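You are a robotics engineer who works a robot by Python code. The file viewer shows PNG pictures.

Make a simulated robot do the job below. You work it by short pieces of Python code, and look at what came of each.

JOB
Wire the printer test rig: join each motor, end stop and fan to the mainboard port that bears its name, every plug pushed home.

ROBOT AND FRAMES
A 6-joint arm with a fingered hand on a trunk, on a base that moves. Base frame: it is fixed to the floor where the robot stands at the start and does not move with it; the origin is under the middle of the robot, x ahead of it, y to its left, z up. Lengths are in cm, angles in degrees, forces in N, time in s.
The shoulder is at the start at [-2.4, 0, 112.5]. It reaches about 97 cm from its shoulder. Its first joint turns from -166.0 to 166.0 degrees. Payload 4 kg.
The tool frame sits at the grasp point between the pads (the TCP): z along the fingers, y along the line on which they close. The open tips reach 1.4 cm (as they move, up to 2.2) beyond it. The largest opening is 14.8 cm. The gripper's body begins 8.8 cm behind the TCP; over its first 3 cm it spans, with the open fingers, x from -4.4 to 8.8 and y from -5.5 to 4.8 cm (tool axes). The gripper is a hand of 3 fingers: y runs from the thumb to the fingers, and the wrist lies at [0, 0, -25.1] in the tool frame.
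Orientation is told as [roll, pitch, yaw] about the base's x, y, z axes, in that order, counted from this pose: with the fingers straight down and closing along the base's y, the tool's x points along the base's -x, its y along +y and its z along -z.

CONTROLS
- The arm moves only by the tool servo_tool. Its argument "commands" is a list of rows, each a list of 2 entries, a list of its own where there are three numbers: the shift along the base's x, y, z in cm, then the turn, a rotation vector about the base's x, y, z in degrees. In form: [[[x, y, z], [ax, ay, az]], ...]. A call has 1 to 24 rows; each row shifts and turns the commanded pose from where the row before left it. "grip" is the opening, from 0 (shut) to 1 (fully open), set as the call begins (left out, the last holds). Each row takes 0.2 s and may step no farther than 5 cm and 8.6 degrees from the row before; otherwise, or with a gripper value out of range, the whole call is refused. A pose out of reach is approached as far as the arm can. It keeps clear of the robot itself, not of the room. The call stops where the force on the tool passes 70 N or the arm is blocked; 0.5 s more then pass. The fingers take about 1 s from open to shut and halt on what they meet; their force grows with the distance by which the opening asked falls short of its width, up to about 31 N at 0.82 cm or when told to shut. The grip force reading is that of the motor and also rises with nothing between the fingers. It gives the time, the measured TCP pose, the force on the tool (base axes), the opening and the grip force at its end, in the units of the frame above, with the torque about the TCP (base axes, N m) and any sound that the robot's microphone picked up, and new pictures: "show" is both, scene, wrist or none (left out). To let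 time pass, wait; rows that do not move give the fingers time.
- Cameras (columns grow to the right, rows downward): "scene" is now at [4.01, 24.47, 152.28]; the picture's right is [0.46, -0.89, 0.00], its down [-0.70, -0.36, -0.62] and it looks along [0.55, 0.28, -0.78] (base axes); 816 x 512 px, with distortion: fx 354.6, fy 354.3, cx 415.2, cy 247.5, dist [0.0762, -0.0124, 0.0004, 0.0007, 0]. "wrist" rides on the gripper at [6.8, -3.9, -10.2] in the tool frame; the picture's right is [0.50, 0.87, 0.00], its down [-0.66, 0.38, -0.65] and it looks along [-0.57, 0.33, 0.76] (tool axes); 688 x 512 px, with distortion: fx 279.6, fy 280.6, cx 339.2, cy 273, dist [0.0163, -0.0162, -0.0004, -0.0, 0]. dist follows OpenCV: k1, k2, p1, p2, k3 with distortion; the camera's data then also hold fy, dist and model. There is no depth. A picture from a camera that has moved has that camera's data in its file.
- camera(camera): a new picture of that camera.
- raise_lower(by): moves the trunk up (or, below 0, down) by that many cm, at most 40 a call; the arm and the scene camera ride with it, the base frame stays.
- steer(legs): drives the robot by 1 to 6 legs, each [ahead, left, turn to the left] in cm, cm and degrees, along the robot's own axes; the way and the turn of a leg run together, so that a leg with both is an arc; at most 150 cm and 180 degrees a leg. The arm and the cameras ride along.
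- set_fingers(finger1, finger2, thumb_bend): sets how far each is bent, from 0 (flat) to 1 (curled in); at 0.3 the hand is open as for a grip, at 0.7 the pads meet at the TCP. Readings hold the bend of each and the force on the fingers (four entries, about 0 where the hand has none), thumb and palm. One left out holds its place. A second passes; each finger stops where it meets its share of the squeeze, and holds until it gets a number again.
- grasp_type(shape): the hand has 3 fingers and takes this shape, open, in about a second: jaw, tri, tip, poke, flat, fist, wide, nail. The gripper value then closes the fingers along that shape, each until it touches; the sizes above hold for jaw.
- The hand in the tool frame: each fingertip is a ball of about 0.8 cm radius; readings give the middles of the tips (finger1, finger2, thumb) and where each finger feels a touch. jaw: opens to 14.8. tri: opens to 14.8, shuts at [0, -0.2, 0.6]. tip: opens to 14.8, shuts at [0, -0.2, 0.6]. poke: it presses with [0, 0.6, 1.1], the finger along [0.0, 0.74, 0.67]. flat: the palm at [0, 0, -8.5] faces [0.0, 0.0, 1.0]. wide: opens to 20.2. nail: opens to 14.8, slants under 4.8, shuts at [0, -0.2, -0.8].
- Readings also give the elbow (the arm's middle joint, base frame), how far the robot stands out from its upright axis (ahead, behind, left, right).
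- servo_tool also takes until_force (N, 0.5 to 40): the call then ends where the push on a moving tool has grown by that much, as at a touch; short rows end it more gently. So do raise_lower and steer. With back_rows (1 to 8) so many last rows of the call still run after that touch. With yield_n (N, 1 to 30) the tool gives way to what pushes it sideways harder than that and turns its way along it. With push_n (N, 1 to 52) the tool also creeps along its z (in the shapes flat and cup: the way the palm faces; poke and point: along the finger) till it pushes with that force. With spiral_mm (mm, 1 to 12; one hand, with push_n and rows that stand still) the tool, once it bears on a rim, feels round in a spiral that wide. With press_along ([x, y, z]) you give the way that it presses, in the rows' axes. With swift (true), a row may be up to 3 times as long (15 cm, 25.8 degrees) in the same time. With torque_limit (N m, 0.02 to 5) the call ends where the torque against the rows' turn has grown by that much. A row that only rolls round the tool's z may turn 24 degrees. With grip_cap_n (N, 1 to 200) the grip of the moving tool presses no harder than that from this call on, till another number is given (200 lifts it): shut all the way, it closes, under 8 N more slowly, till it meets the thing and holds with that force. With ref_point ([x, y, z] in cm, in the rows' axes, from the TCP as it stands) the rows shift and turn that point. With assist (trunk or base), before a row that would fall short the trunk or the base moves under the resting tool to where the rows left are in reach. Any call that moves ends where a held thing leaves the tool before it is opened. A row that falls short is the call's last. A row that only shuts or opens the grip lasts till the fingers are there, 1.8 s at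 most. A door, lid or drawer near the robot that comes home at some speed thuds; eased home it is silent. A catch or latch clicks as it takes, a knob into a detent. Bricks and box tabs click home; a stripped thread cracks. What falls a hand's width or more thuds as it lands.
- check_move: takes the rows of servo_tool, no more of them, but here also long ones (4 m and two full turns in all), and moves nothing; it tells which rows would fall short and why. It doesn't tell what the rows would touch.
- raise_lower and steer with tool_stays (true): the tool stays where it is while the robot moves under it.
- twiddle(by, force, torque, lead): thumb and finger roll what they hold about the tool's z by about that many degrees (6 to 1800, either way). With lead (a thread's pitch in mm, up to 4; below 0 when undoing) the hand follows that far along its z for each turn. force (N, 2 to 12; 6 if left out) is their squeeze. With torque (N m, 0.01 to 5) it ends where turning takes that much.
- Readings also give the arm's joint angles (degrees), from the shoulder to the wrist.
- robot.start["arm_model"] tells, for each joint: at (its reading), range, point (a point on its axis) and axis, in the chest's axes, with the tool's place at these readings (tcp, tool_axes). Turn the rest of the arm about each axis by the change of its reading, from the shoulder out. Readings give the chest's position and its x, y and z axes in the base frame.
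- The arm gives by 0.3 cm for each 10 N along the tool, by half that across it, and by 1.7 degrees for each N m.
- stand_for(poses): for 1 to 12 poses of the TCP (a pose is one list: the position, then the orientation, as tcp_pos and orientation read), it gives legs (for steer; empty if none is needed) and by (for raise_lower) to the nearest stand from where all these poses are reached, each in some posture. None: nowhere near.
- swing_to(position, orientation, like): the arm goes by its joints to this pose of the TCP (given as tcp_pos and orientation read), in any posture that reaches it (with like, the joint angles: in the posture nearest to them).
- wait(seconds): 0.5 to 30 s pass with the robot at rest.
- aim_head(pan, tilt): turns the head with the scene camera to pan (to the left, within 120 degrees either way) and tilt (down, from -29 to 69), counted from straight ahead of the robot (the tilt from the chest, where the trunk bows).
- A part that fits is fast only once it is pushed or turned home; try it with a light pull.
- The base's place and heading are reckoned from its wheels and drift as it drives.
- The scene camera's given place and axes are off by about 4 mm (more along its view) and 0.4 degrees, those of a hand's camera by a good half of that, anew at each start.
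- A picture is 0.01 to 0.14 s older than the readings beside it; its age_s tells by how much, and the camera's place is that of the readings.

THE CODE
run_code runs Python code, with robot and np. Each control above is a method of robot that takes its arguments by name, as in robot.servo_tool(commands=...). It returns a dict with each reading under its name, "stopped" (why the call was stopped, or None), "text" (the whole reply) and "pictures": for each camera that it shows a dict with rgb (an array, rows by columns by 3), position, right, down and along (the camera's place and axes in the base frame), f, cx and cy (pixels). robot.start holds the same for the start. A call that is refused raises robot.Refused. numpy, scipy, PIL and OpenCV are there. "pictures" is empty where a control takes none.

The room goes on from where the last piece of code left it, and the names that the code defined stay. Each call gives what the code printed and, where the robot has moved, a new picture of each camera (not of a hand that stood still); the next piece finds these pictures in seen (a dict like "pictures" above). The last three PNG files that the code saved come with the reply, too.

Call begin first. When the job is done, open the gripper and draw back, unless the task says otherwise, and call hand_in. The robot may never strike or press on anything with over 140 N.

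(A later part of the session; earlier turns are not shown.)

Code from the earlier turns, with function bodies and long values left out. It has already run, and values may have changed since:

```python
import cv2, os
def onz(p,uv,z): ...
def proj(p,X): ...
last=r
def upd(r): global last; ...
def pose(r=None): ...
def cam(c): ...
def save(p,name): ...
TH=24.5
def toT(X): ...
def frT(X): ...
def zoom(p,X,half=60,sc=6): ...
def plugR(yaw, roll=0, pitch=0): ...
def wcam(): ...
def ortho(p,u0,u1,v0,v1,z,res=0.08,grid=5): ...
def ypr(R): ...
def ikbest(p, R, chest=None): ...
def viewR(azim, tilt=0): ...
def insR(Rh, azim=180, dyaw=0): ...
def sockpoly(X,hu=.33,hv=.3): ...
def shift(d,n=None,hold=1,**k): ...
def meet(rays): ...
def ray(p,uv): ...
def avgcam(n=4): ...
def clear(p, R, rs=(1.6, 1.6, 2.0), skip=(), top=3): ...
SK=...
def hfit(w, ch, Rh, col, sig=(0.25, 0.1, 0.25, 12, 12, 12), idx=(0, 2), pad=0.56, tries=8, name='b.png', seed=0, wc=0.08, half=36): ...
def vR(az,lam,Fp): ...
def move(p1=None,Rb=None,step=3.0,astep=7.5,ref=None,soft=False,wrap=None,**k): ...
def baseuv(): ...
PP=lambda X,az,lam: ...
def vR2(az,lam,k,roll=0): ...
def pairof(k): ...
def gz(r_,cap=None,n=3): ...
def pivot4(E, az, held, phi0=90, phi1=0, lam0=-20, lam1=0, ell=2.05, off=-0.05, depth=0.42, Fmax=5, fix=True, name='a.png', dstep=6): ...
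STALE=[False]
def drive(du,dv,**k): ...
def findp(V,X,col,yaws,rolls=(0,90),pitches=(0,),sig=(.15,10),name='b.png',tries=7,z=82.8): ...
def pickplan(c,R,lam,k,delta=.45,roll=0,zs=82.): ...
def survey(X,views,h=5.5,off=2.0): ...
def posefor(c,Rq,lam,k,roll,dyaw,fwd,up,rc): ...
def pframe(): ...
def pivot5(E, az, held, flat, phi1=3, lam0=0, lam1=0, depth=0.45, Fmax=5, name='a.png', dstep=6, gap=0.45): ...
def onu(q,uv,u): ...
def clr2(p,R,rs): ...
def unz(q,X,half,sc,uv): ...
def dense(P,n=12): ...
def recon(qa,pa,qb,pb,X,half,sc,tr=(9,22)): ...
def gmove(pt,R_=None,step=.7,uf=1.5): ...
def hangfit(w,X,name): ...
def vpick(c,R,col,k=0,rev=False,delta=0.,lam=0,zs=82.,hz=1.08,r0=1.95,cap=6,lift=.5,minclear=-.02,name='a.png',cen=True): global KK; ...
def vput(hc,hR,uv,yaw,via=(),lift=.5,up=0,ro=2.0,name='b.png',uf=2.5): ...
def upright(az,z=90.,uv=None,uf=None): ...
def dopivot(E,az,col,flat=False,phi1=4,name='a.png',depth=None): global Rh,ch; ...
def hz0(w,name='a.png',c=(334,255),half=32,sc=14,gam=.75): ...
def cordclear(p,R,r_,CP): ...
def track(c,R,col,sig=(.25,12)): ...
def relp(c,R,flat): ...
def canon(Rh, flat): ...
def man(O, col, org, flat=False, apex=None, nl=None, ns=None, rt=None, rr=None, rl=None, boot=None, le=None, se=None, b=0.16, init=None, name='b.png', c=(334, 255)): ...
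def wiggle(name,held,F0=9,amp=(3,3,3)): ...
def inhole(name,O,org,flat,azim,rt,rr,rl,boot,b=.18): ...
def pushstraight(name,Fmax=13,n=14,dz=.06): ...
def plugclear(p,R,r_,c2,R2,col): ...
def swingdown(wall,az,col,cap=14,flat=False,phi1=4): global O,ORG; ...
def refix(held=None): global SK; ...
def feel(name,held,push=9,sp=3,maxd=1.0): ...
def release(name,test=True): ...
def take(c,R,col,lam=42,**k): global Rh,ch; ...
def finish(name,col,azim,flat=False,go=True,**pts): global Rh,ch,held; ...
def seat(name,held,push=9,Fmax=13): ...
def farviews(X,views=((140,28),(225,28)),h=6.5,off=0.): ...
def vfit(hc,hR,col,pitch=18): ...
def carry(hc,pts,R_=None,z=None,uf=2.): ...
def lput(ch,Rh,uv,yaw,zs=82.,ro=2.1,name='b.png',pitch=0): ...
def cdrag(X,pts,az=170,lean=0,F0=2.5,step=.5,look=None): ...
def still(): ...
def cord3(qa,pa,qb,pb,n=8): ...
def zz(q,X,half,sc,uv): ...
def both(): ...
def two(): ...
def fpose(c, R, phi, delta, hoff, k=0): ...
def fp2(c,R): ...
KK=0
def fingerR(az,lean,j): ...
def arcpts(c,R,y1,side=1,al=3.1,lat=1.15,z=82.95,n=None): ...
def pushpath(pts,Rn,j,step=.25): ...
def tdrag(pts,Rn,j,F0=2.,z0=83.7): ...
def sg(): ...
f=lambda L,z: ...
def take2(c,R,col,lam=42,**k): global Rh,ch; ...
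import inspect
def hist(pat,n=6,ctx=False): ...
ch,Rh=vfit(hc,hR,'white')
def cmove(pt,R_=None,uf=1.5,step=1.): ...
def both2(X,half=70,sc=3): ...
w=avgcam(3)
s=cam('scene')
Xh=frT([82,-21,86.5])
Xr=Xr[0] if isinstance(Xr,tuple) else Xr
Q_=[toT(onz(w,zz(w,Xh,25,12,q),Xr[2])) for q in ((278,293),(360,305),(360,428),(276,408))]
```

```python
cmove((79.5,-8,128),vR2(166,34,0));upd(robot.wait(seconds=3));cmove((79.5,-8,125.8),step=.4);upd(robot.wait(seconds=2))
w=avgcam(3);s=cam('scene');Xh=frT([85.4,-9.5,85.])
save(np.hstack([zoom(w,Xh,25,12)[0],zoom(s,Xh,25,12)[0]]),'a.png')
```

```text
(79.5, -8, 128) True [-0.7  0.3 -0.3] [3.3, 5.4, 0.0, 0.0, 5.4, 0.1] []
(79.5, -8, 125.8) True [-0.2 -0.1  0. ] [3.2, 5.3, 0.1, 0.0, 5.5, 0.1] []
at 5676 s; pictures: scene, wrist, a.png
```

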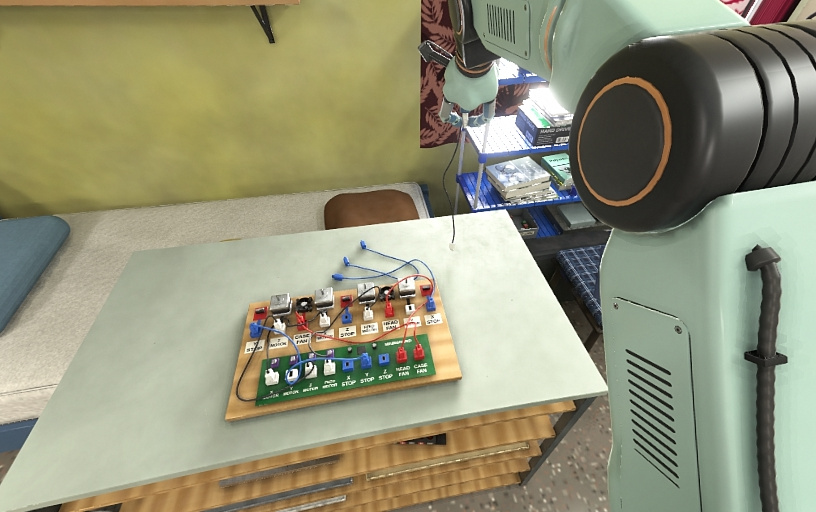

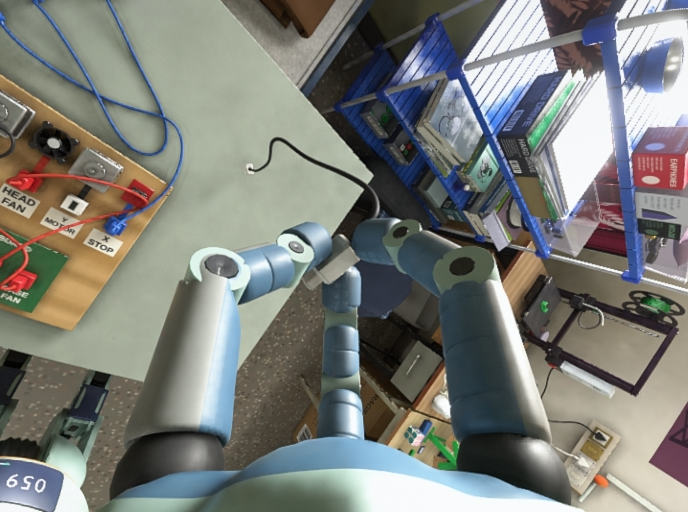

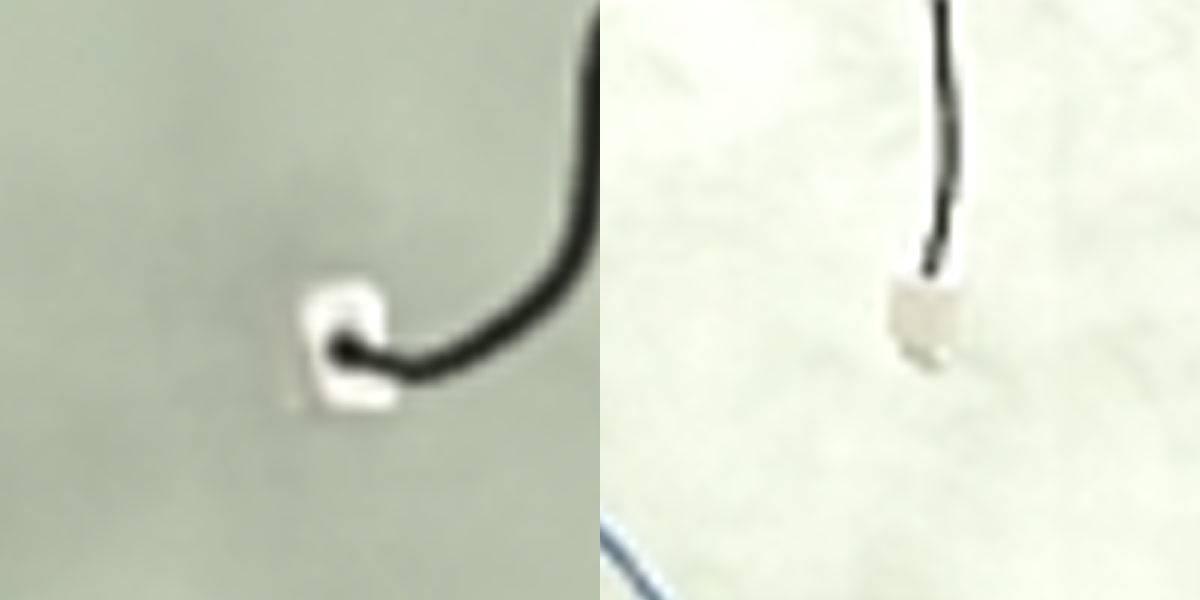

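```python
Xr=meet([ray(w,zz(w,Xh,25,12,(343,348))),ray(s,zz(s,Xh,25,12,(329,278)))]);Xr=Xr[0] if isinstance(Xr,tuple) else Xr;print(toT(Xr).round(1))
Q_=[toT(onz(w,zz(w,Xh,25,12,q),Xr[2])) for q in ((300,288),(380,282),(400,408),(322,410))]
for a,b in zip(Q_,Q_[1:]+Q_[:1]): d=(b-a)[:2];print(np.linalg.norm(d).round(2),np.degrees(np.arctan2(d[1],d[0])).round())
# table height by the same two cameras, from the X STOP label corner as a check
Xc=meet([ray(w,[74,329]),ray(s,[461,379])]);print(toT(Xc[0] if isinstance(Xc,tuple) else Xc).round(1))
```

```text
[85.1 -9.9 86.4]
1.1 -45.0
1.66 -136.0
1.08 132.0
1.59 45.0
[47.3 -3.2 83. ]
at 5676 s; pictures: none, as the robot has not moved
```

```python
upd(robot.wait(seconds=3));g=[];Xg=frT([85,-10,84.])
def both3(): w=wcam();g.append(np.vstack([zoom(w,Xg,24,6)[0],zoom(cam('scene'),Xg,24,6)[0]]))
both3()
shift([0,0,-1.],n=5,hold=3);both3()
shift([0,0,-.6],n=4,hold=3);both3()
shift([0,0,-.5],n=4,hold=3);both3()
save(np.hstack(g),'a.png');still()
```

```text
[ 79.3  -8.  124.6] [-0.2  0.3 -0.1] [3.2, 5.3, 0.1, 0.0, 5.4, 0.0] [ -2.  25.   0.  71. -13.  48.  83.]
at 5684 s; pictures: scene, wrist, a.png
```

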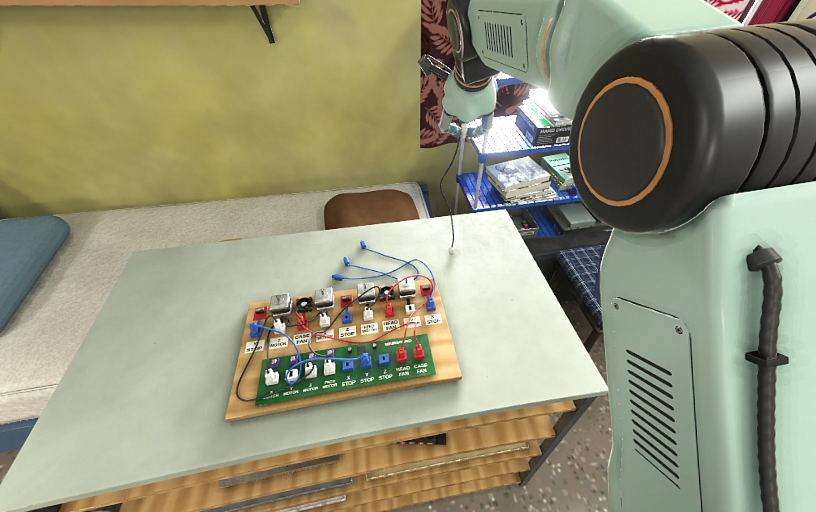

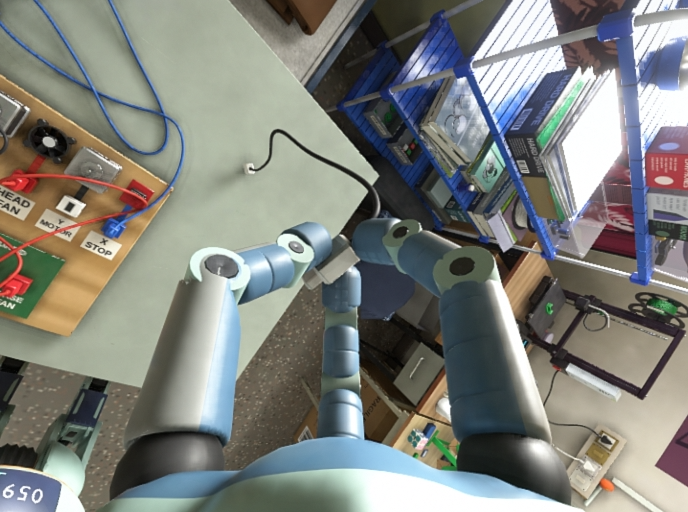

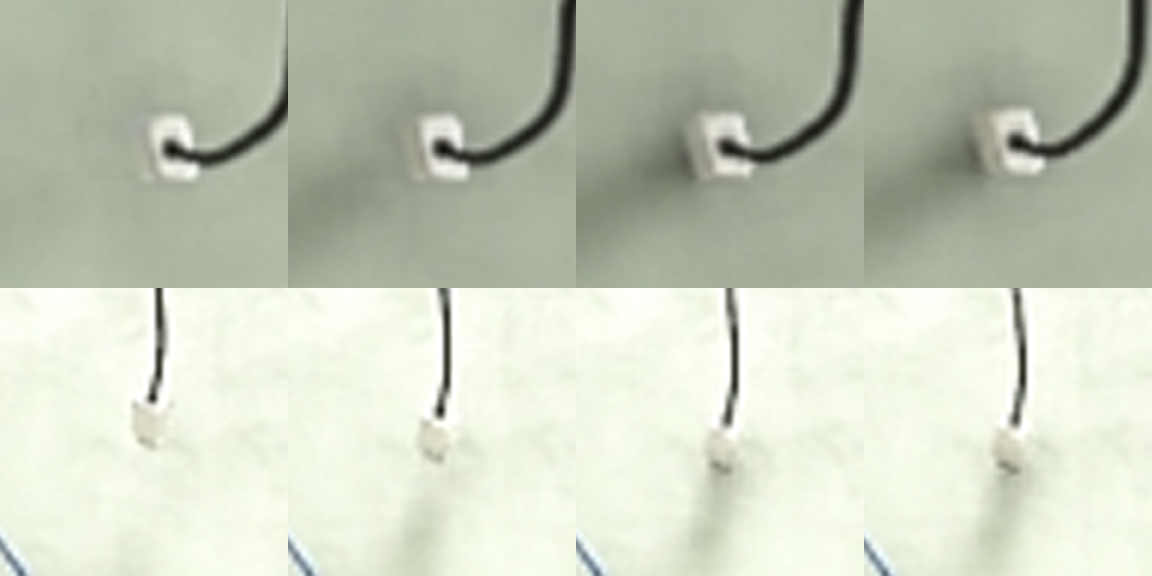

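```python
def eaz(a): return np.array([np.cos(np.radians(a)),np.sin(np.radians(a)),0])
g=[]
for az_,a,b in ((200,4,0.),(212,3,.7),(218,3,1.2)):
    shift(frT(eaz(az_)*a-[0,0,b]),n=10,hold=3);both3()
save(np.hstack(g),'a.png');still()
```

```text
[ 70.5 -12.9 122.8] [ 0.1 -0.4 -0. ] [3.1, 5.2, 0.0, 0.1, 5.5, 0.1] [  3.  11.   0.  94. -10.  37.  78.]
at 5693 s; pictures: scene, wrist, a.png
```

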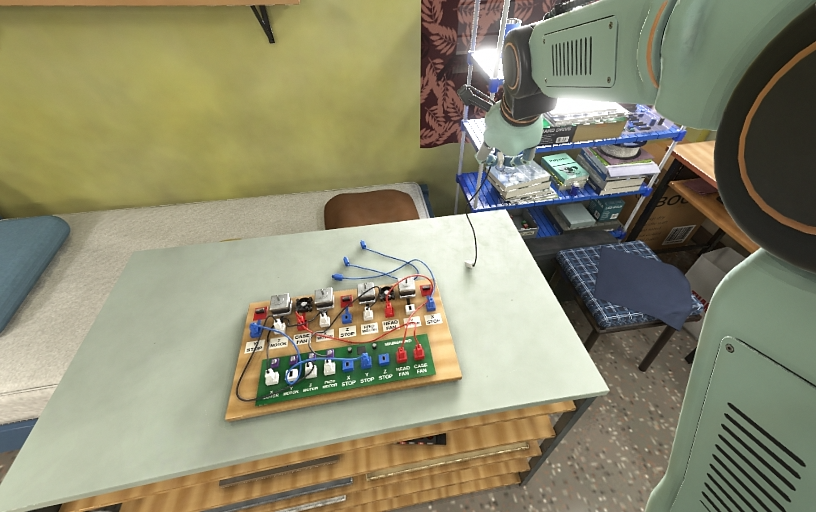

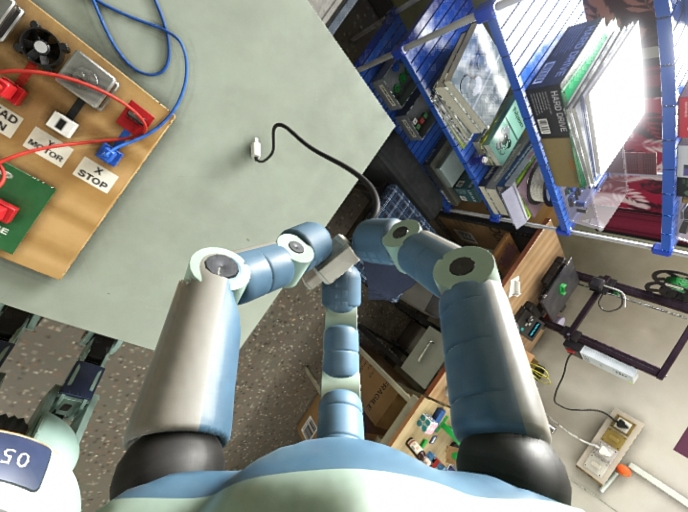

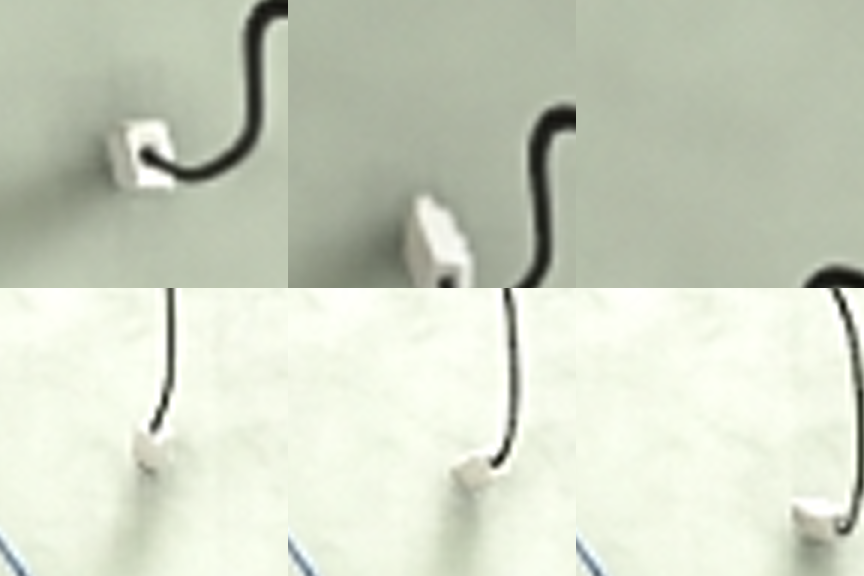

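```python
g=[]
def sc_(): s=cam('scene');g.append(cv2.resize(s['rgb'][130:400,400:640],None,fx=2,fy=2,interpolation=cv2.INTER_CUBIC))
cmove((64,-16,115),vR2(185,22,0));sc_()
cmove((58,-18,106),vR2(205,10,0));sc_()
cmove((57,-21,98),vR2(245,4,0));sc_()
save(np.hstack(g),'a.png');still()
```

```text
(64, -16, 115) True [-0.   0.  -0.1] [3.0, 5.4, 0.1, 0.0, 5.3, 0.0] []
(58, -18, 106) True [-0.  -0.2 -0.1] [3.0, 5.5, 0.0, 0.0, 5.4, 0.1] []
(57, -21, 98) True [-0.4 -0.2 -0. ] [2.9, 5.3, 0.0, 0.1, 5.5, 0.1] []
[ 57.1 -20.6  99. ] [-0.3 -0.2  0.2] [2.9, 5.3, 0.0, 0.0, 5.5, 0.0] [ 19.  28.   0. 106.   8.  43. -29.]
at 5710 s; pictures: scene, wrist, a.png
```

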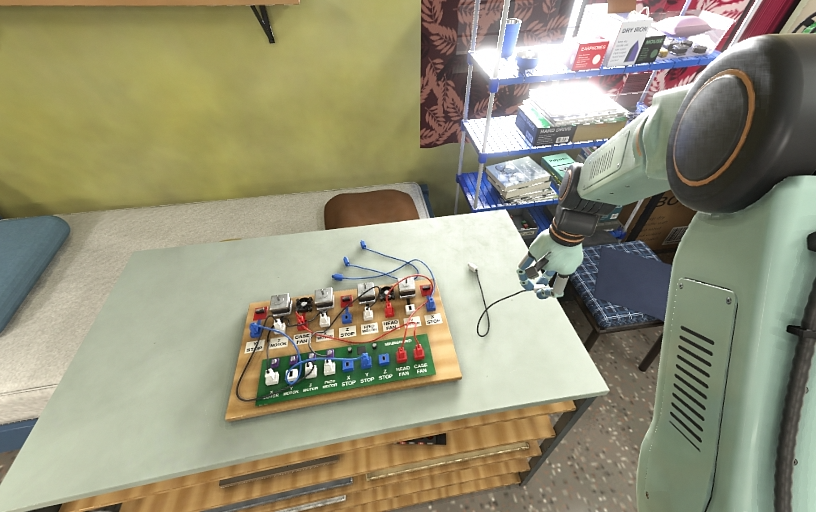

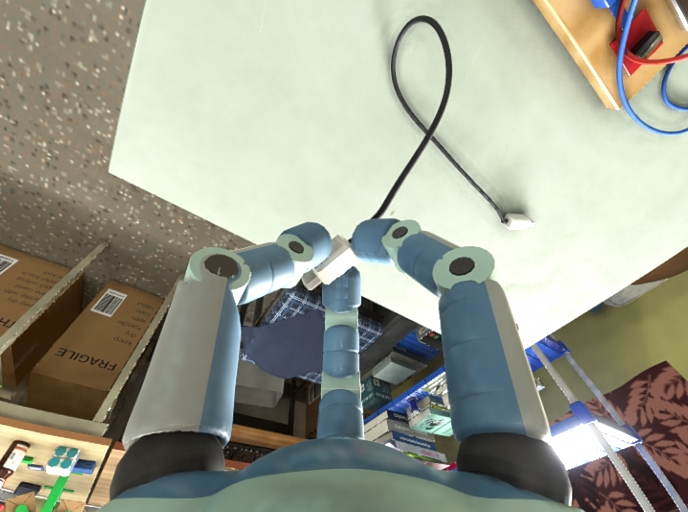

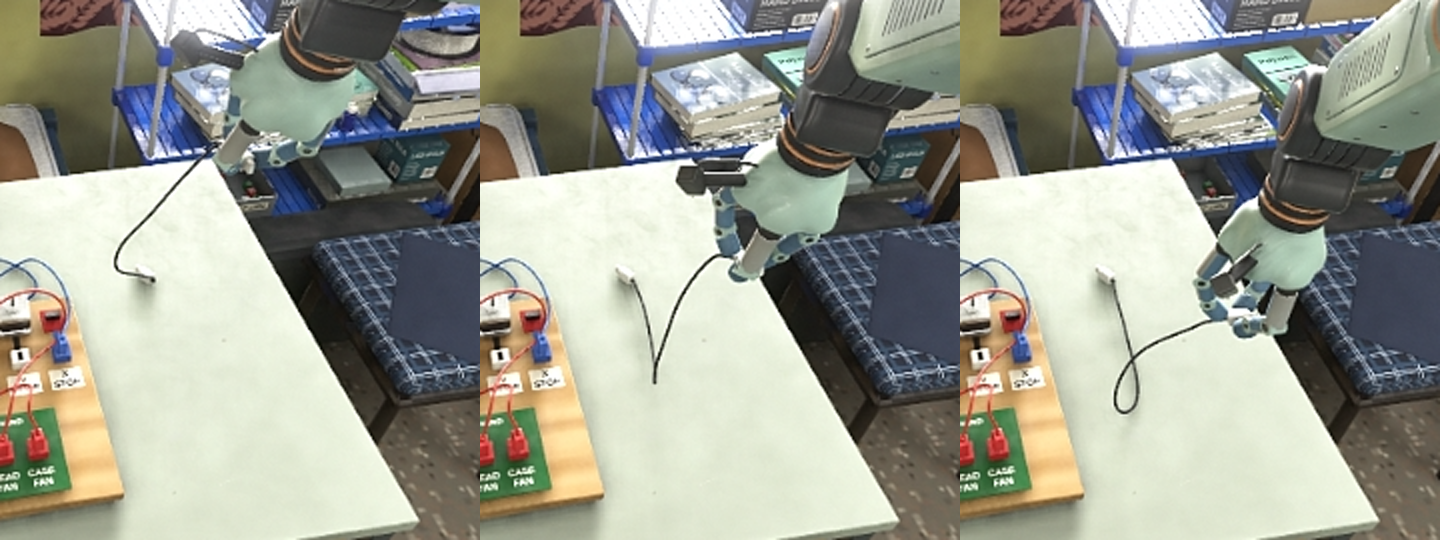

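```python
g=[]
cmove((62,-22,92),vR2(290,2,0));sc_()
cmove((68,-22.5,87.5),vR2(322,2,0));sc_()
cmove((72,-22.5,85),vR2(340,3,0));sc_()
save(np.hstack(g),'a.png');still()
ch,Rh=hfit(avgcam(),ch,Rh,'white',sig=(.1,.1,.1,5,8,5),idx=pairof(KK),pad=.6,name='c.png');print(ypr(pose()[1]@Rh).round())
```

```text
(62, -22, 92) True [-0.  -0.5  0.4] [2.8, 5.3, 0.0, 0.0, 5.5, 0.0] []
(68, -22.5, 87.5) True [ 0.1  0.1 -0.2] [2.9, 5.4, 0.0, 0.0, 5.5, 0.1] []
(72, -22.5, 85) True [-0.2  0.2 -0.2] [2.7, 5.4, 0.0, 0.0, 5.5, 0.1] []
[ 71.5 -22.5  86. ] [-0.3 -0.1  0.4] [2.7, 5.3, 0.0, 0.0, 5.4, 0.0] [  14.   61.    0.   63.    2.   55. -114.]
-25.0 {'c': [-0.4, 0.1, 0.75], 'phi': -113.7, 'yaw': 3.4, 'roll': -6.3}
-21.9 {'c': [-0.28, 0.08, 0.82], 'phi': -113.9, 'yaw': 5.2, 'roll': -4.8}
-21.3 {'c': [-0.25, 0.08, 0.79], 'phi': -116.7, 'yaw': 2.1, 'roll': -6.7}
pinch in plug [[0.26, 1.18, -0.05], [0.22, -1.21, 0.22]]
[-16. -21.   5.]
at 5723 s; pictures: scene, wrist, a.png, c.png
```

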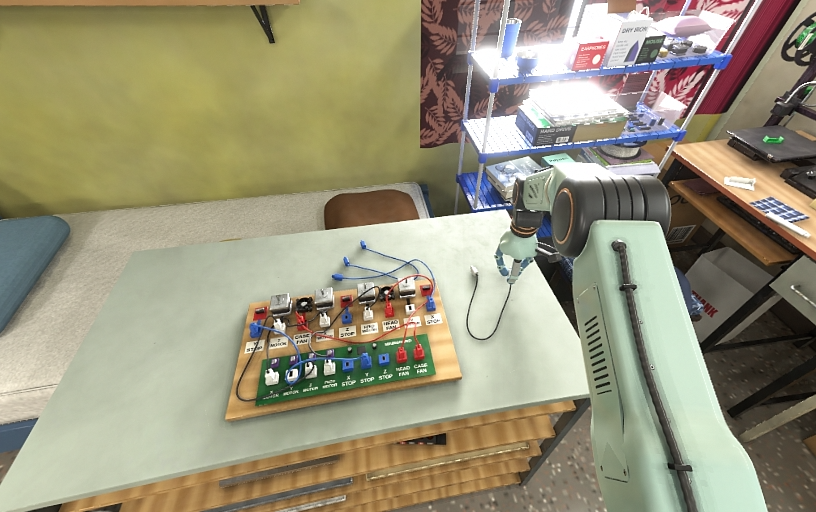

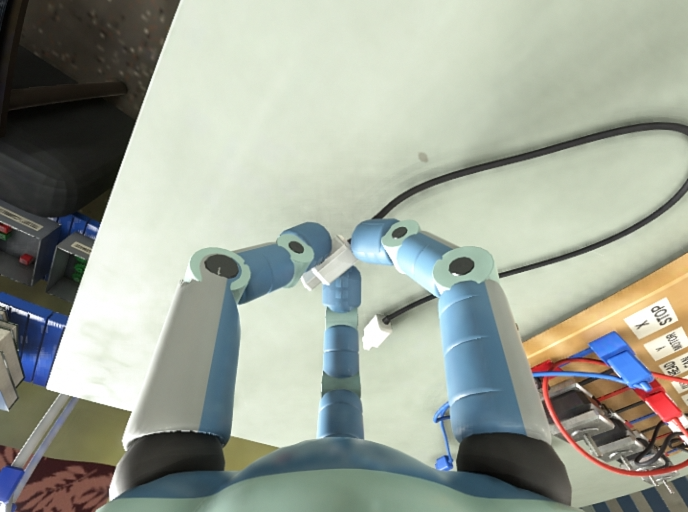

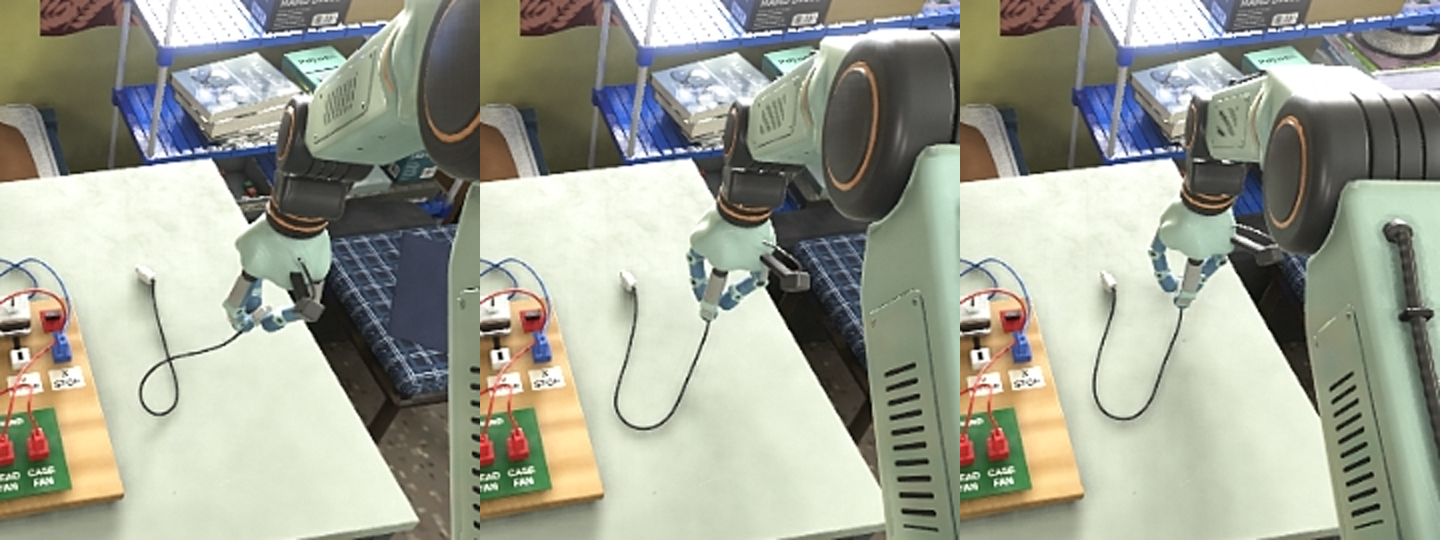

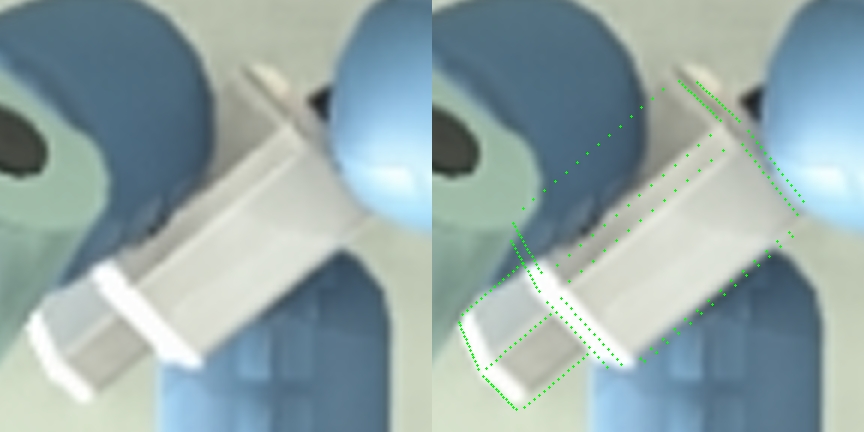

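```python
Rt=plugR(TH-15,0,-11)@Rh.T;print(ikbest(frT([72.5,-22.5,82.8])-Rt@ch,Rt))
Wl=lput(ch,Rh,(72.5,-22.5),-15,pitch=-11);shift([0,0,4],n=3);gz(2.8,200);still()
```

```text
(array([  13.,   75.,    0.,   38.,   -3.,   76., -111.]), True)
clear [(-0.2, 'table', 'f20'), (15.62, 'board', 'f27'), (17.42, 'dXSstop', 'f27')]
down 4 [ 0.3 -0.4  1.2] [ 72.48 -22.58  82.86] [-14. -11.  -0.]
[ 72.2 -22.6  90.3] [ 0.  -0.   0.2] [0.0, 0.0, 0.0, 0.0, 0.0, 0.0] [  13.   68.    0.   41.   -3.   80. -111.]
at 5738 s; pictures: scene, wrist, b.png
```

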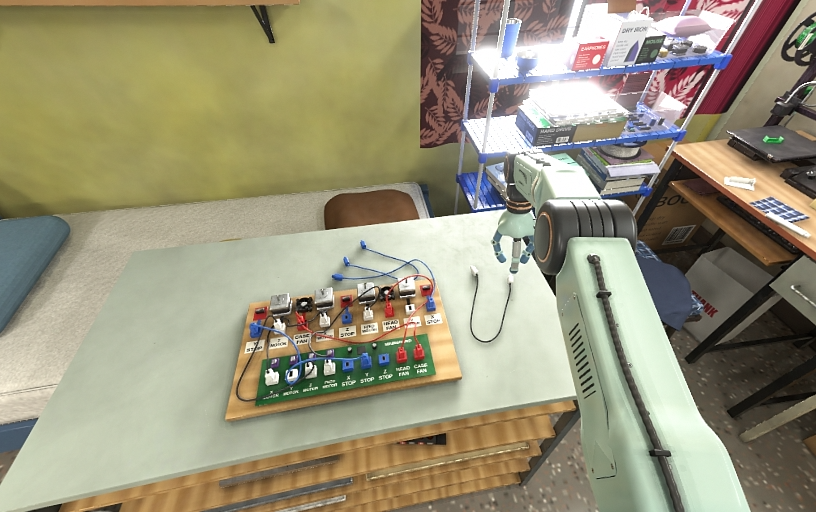

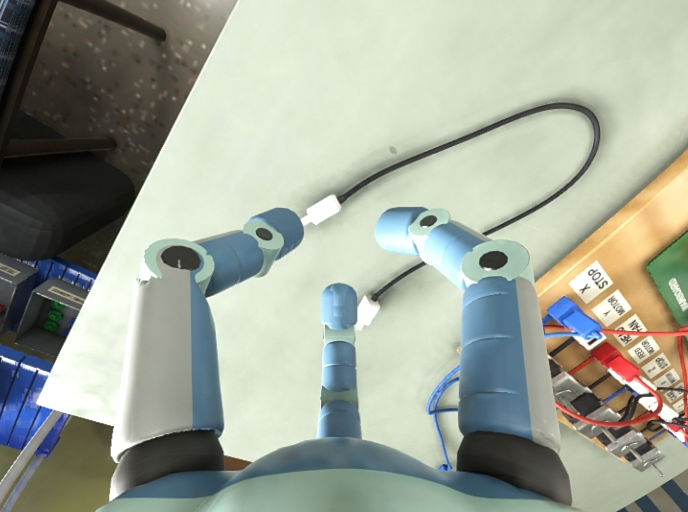

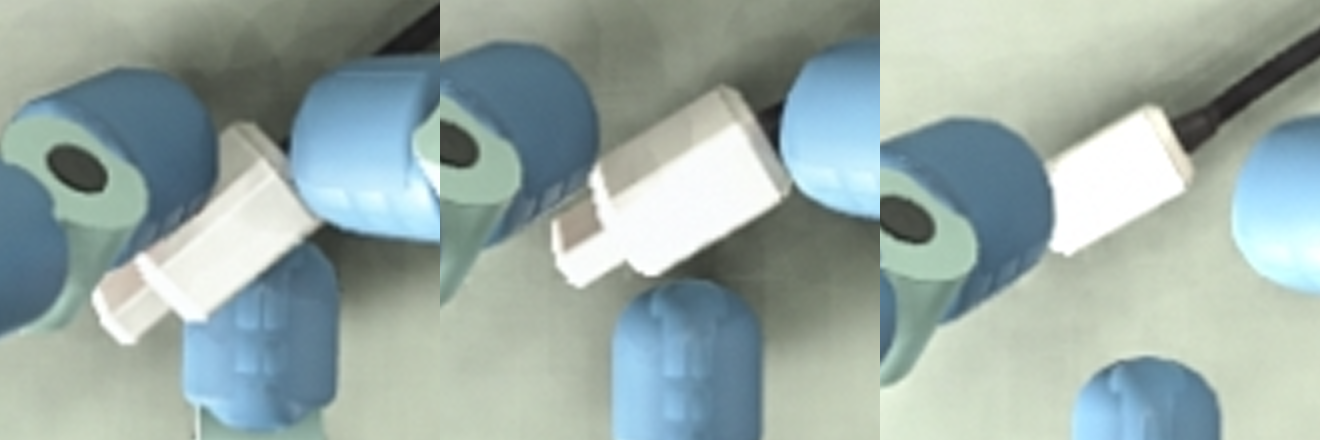

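```python
X=frT([74.5,-18,82.8])
V=farviews(X,views=((270,22),(200,24),(130,24)),h=7.5,off=0.)
save(np.hstack([ortho(q,66,84,-28,-8,82.8,res=.04) for q in V]),'a.png')
Wl=findp(V,frT([72.5,-22.5,82.8]),'white',(-15,),rolls=(0,90),name='b.png')
Wr=findp(V,frT([76.5,-13.5,82.8]),'white',(15,),rolls=(0,90),name='c.png');still()
```

```text
skip view 270
efit [(-66, [71.91, -22.96, 82.83], [-23.0, 1.0, 12.0]), (-66, [71.91, -22.96, 82.83], [-23.0, 1.0, 12.0]), (-64, [71.91, -23.01, 82.81], [-23.0, 0.0, 8.0])]
efit [(-71, [76.69, -14.37, 82.75], [13.0, 0.0, 1.0]), (-67, [76.77, -14.4, 82.7], [15.0, -2.0, 1.0]), (-67, [76.77, -14.39, 82.7], [15.0, -2.0, 1.0])]
[ 74.4 -17.8  90.2] [ 0.2 -0.  -0.3] [0.1, 0.0, 0.1, 0.1, 0.0, 0.0] [  3.  49.   0.  84. -36.  31.  17.]
at 5743 s; pictures: scene, wrist, a.png, b.png, c.png
```

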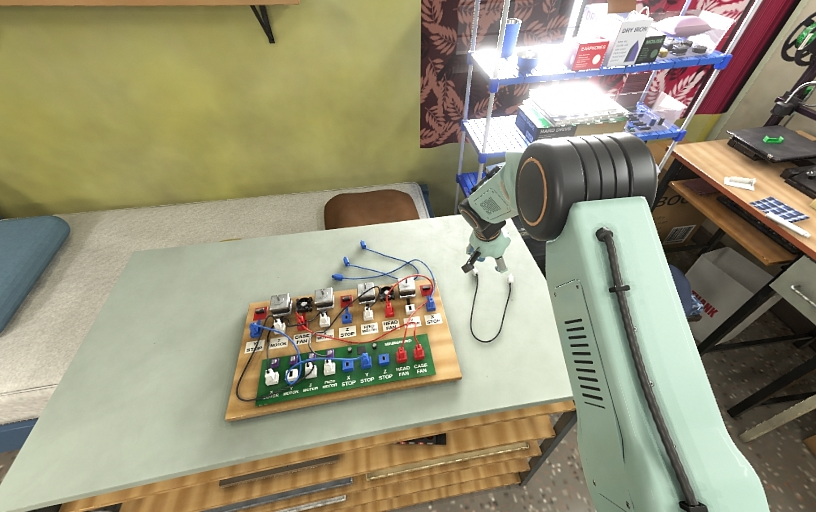

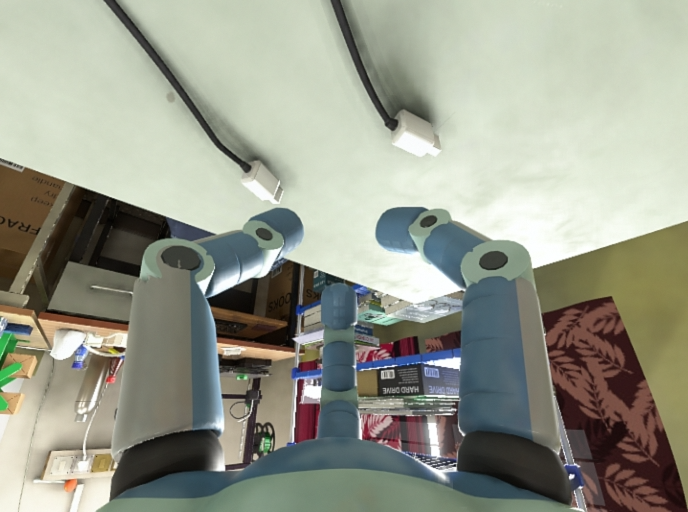

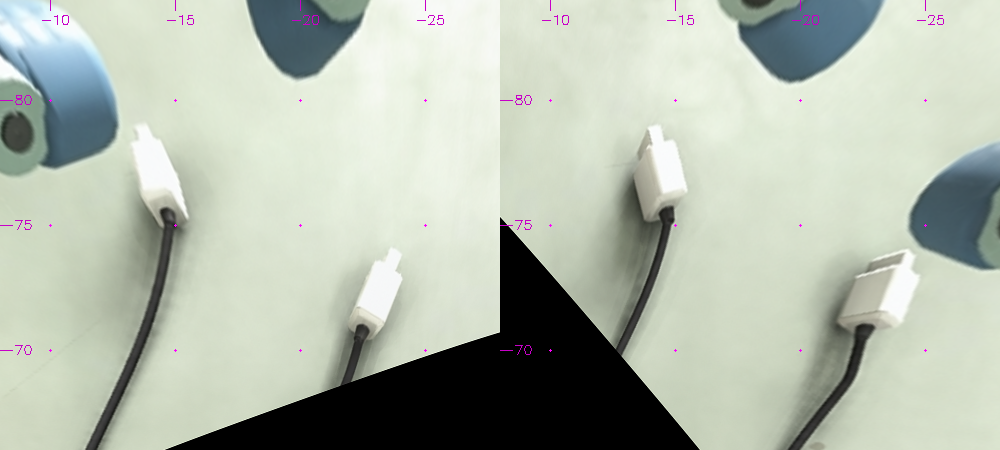

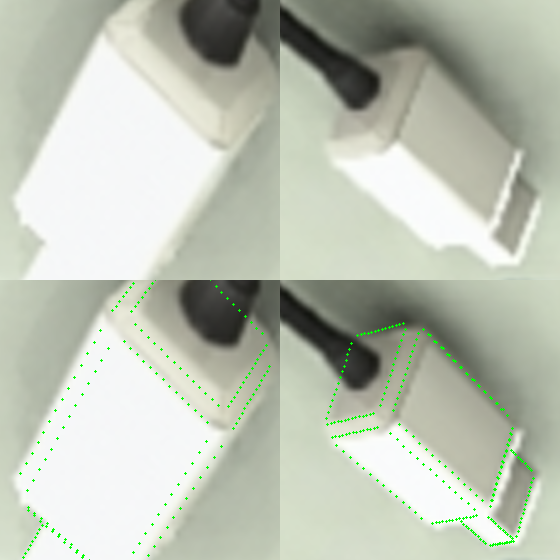

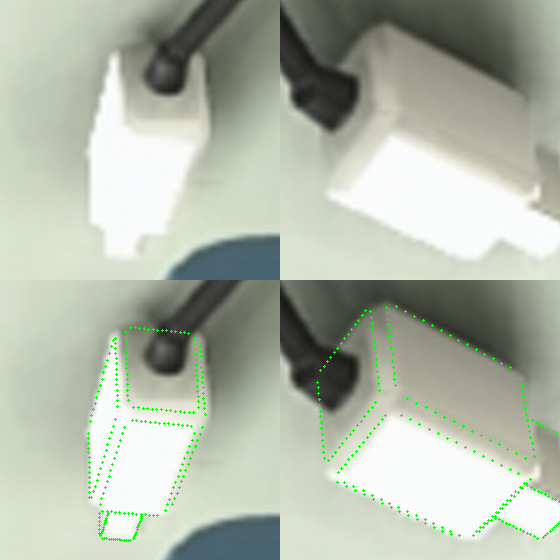

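```python
upd(robot.raise_lower(by=-3.5));print(last['chest position'])
print({k:SK[k].round(2).tolist() for k in ('dYM','dXS','pYM','pXS','pZS','dZS')})
move(frT([70,-12,96]),viewR(170,20),step=3)
move(frT([62,8,96]),viewR(170,22),step=3);qa=avgcam(3);refix();print({k:SK[k].round(2).tolist() for k in ('dYM','dXS','pYM','pXS','pZS','dZS')},STALE)
move(frT([64,1,96]),viewR(235,25),step=3);qb=avgcam(3)
Xc=frT(SK['dYM']+[0,0,1])
def ov(q,X,half=110,sc=4,nm=('dYM',)):
    im,(x0,y0,s_)=zoom(q,X,half,sc)
    for k in nm:
        for P in proj(q,sockpoly(frT(SK[k]),.965,.965)): cv2.circle(im,tuple(np.round((P-[x0-.5,y0-.5])*sc-.5).astype(int).tolist()),3,(0,255,0),-1)
    return im
save(np.hstack([ov(q,Xc) for q in (qa,qb)]),'a.png')
```

```text
[7.94, -4.89, 113.67]
{'dYM': [65.58, 5.46, 85.08], 'dXS': [65.61, 0.26, 85.08], 'pYM': [52.92, 32.68, 85.66], 'pXS': [52.99, 20.98, 85.66], 'pZS': [53.04, 13.18, 85.66], 'dZS': [65.49, 21.06, 85.08]}
{'dYM': [65.81, 5.53, 85.16], 'dXS': [65.83, 0.33, 85.16], 'pYM': [53.2, 32.78, 85.74], 'pXS': [53.24, 21.08, 85.74], 'pZS': [53.28, 13.28, 85.74], 'dZS': [65.74, 21.13, 85.16]} [False]
at 5750 s; pictures: scene, wrist, a.png
```

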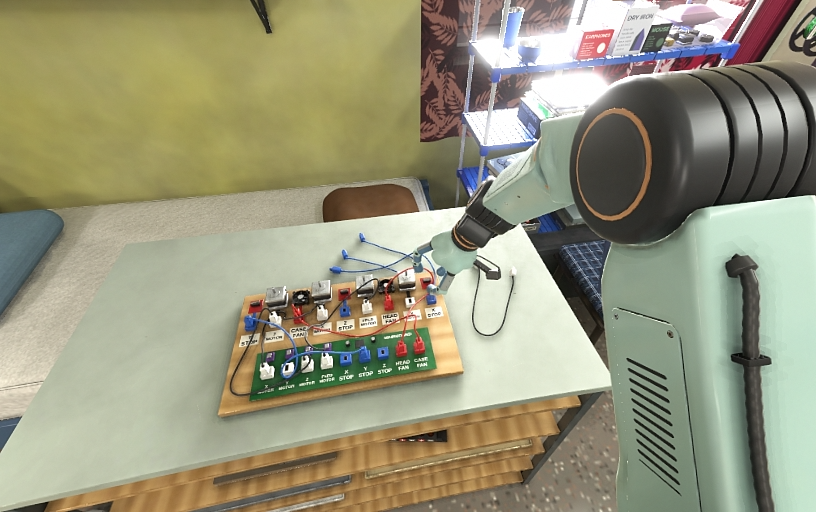

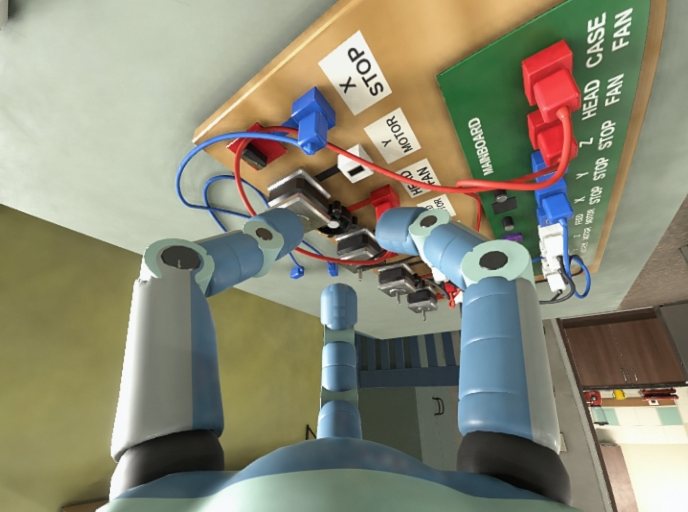

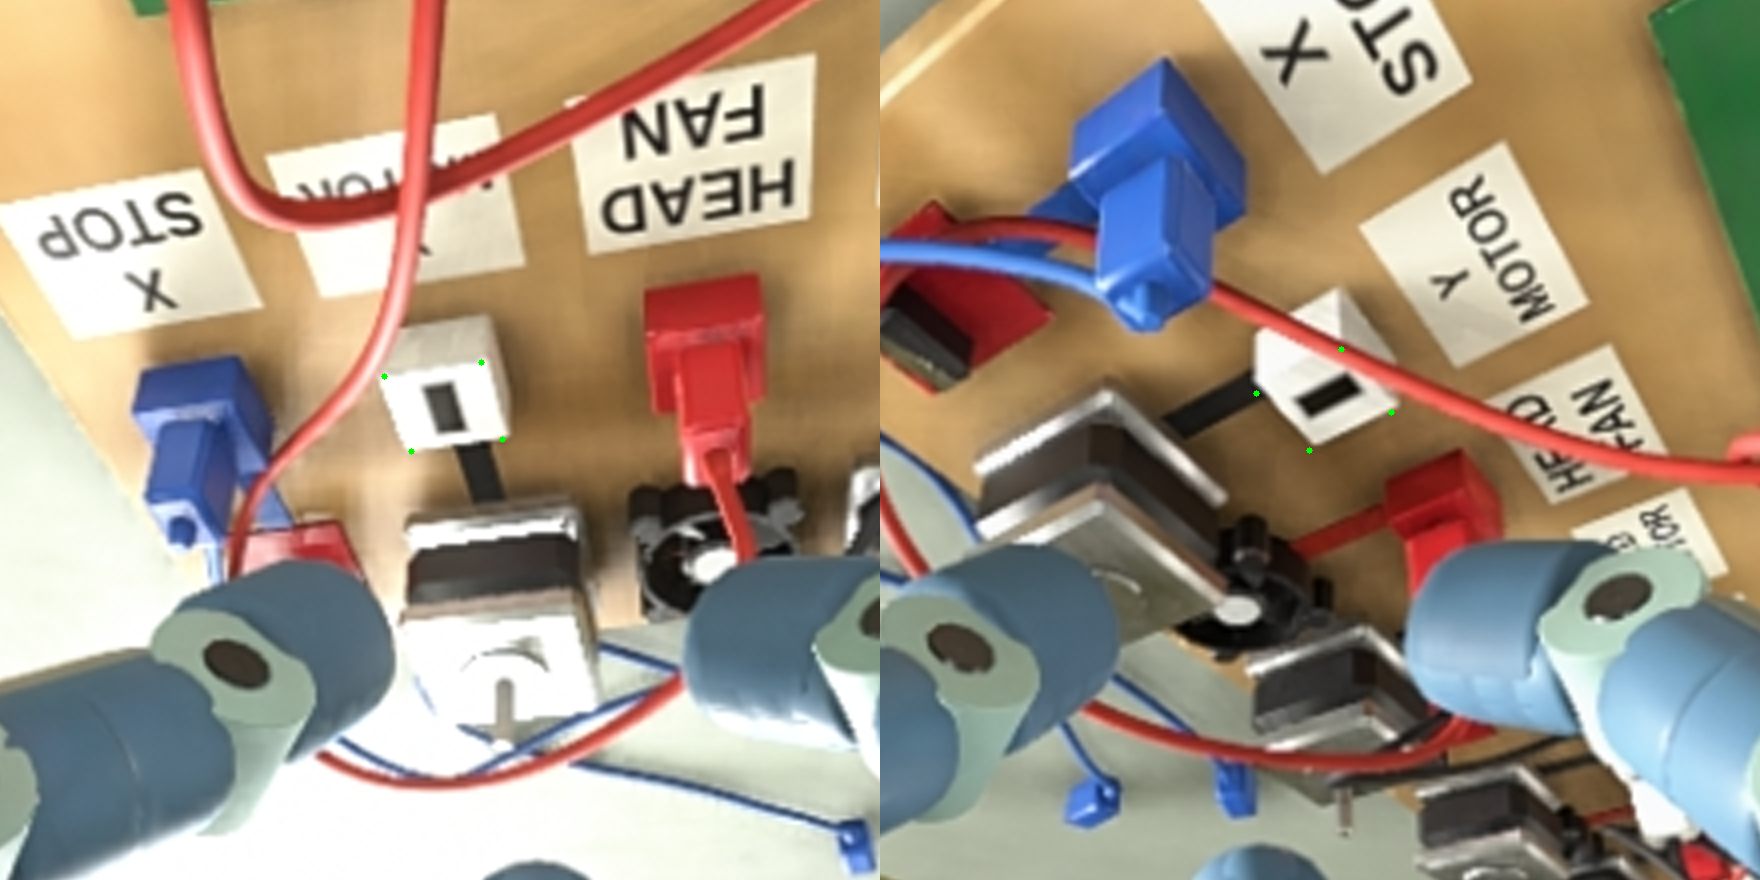

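```python
pa=[zz(qa,Xc,110,4,p) for p in ((428,10),(412,200),(390,320),(350,400),(290,455),(250,510),(235,570))]
pb=[zz(qb,Xc,110,4,(p[0]-880,p[1])) for p in ((1750,470),(1600,452),(1450,400),(1330,345),(1220,297),(1090,238),(990,226),(920,250),(880,300))]
C1=cord3(qa,pa,qb,pb,4);print(C1[::3].round(1))
pa=[zz(qa,Xc,110,4,p) for p in ((322,757),(400,781),(480,782),(560,760),(620,725),(680,688))]
pb=[zz(qb,Xc,110,4,(p[0]-880,p[1])) for p in ((1085,712),(1170,738),(1270,758),(1350,764),(1420,755),(1460,730))]
C2=cord3(qa,pa,qb,pb,4);print(C2[::3].round(1))
Pc,Fp=pframe()
for wall,az in (('dYM',180),('dYM',270),('pZS',180),('pXS',180)):
    n_=eaz(az);E=SK[wall]+n_*.965;o=[]
    for th in (46,66,86):
        t=np.radians(th);P=E+n_*2.3*np.cos(t)+[0,0,2.3*np.sin(t)-.27];Rw=vR(az,0,Fp);o.append(clear(frT(P)-Rw@Pc,Rw,(1.3,1.3,1.3),top=2))
    print(wall,az,o)
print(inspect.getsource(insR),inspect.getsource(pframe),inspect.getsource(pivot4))
```

```text
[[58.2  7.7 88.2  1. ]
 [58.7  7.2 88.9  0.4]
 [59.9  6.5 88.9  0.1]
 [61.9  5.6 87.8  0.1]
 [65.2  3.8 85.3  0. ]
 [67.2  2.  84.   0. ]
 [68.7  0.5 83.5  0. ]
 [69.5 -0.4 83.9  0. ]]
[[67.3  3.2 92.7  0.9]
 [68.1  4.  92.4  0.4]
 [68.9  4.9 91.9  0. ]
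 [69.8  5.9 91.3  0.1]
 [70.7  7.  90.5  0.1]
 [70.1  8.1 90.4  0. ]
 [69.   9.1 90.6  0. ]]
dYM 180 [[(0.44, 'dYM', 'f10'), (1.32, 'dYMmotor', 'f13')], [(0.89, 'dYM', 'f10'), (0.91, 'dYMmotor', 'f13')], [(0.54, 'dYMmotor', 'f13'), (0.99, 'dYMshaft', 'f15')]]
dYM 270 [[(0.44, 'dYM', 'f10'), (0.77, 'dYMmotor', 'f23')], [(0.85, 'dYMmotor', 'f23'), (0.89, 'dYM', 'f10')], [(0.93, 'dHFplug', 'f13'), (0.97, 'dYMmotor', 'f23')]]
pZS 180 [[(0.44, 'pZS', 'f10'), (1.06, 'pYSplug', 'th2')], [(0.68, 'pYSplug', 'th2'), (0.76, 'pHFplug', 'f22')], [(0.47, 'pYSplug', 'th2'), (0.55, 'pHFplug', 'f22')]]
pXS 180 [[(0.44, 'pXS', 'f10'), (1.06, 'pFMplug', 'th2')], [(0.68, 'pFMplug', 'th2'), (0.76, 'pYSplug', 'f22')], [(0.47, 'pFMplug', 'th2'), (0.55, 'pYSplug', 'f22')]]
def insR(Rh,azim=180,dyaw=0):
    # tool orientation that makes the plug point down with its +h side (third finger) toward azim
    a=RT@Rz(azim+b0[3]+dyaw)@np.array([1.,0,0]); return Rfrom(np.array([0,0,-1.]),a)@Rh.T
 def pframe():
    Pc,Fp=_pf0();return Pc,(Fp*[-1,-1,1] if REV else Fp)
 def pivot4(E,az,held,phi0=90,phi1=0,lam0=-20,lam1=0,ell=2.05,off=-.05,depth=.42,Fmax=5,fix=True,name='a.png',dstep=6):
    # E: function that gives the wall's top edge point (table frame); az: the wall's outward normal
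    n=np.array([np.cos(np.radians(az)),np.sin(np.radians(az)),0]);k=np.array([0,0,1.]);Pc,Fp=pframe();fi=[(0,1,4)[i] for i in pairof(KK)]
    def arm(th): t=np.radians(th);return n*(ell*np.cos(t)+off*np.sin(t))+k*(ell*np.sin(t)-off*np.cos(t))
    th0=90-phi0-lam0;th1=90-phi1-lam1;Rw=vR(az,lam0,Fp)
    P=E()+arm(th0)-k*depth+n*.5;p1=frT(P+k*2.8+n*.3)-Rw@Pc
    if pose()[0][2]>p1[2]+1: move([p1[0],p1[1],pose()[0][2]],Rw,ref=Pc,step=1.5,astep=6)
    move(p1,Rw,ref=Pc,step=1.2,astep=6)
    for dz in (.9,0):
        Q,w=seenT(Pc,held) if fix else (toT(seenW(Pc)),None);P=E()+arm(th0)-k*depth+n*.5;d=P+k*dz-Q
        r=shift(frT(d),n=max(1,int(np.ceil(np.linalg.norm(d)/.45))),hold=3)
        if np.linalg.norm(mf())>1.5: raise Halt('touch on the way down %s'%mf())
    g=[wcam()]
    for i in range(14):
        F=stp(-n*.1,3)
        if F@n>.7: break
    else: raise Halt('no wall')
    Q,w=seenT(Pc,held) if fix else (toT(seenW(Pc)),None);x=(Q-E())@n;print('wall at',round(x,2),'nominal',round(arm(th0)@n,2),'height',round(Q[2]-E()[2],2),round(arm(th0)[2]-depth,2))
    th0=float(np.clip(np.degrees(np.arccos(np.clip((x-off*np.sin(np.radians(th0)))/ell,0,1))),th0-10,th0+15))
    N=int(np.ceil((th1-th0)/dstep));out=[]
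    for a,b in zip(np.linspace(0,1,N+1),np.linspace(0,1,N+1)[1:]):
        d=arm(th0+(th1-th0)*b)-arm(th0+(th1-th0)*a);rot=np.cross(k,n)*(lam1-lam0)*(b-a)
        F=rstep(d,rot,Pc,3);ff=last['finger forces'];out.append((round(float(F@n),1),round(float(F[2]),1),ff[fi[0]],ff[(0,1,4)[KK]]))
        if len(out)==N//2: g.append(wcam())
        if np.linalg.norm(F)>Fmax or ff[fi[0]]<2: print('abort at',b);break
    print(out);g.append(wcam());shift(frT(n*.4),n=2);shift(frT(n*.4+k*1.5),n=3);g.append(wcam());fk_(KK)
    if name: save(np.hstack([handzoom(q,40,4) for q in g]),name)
at 5750 s; pictures: none, as the robot has not moved
```

```python
zb=SK['dYM'][2]-85.08+83.8;print(zb)
move(frT([57,-1,93]),viewR(270,12),step=3);qa=avgcam(3);move(frT([58,-3,93]),viewR(180,12),step=3);qb=avgcam(3)
save(np.hstack([ortho(q,50,64,-8,1,zb,res=.016,grid=1) for q in (qa,qb)]),'a.png')
for lam in (36,42): p_,R_=pickplan(*Wr,lam,0);print(lam,ikbest(p_,R_),clear(p_,R_,(2.15,)*3),plugclear(p_,R_,2.15,*Wl,'white'))
print(ikbest(*PP([57,-5,86],270,0)),ikbest(*PP([65.8,5.5,87],0,0)))
```

```text
83.8750532146124
36 (array([ 11.,  49.,   0.,  91.,  93.,  15., -52.]), True) [(-0.08, 'table', 'f20'), (7.53, 'board', 'th7'), (9.04, 'dXSstop', 'th7')] (2.73, 19)
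42 (array([ 12.,  49.,   0.,  95., 121.,  20., -80.]), True) [(-0.11, 'table', 'f20'), (7.5, 'board', 'th7'), (9.09, 'dXSstop', 'th7')] (2.36, 19)
(array([ -4.,  34.,   0., 107.,  -1.,  32., -24.]), True) (array([ -12.,   42.,    0.,   86.,   -2.,   45., -106.]), True)
at 5755 s; pictures: scene, wrist, a.png
```

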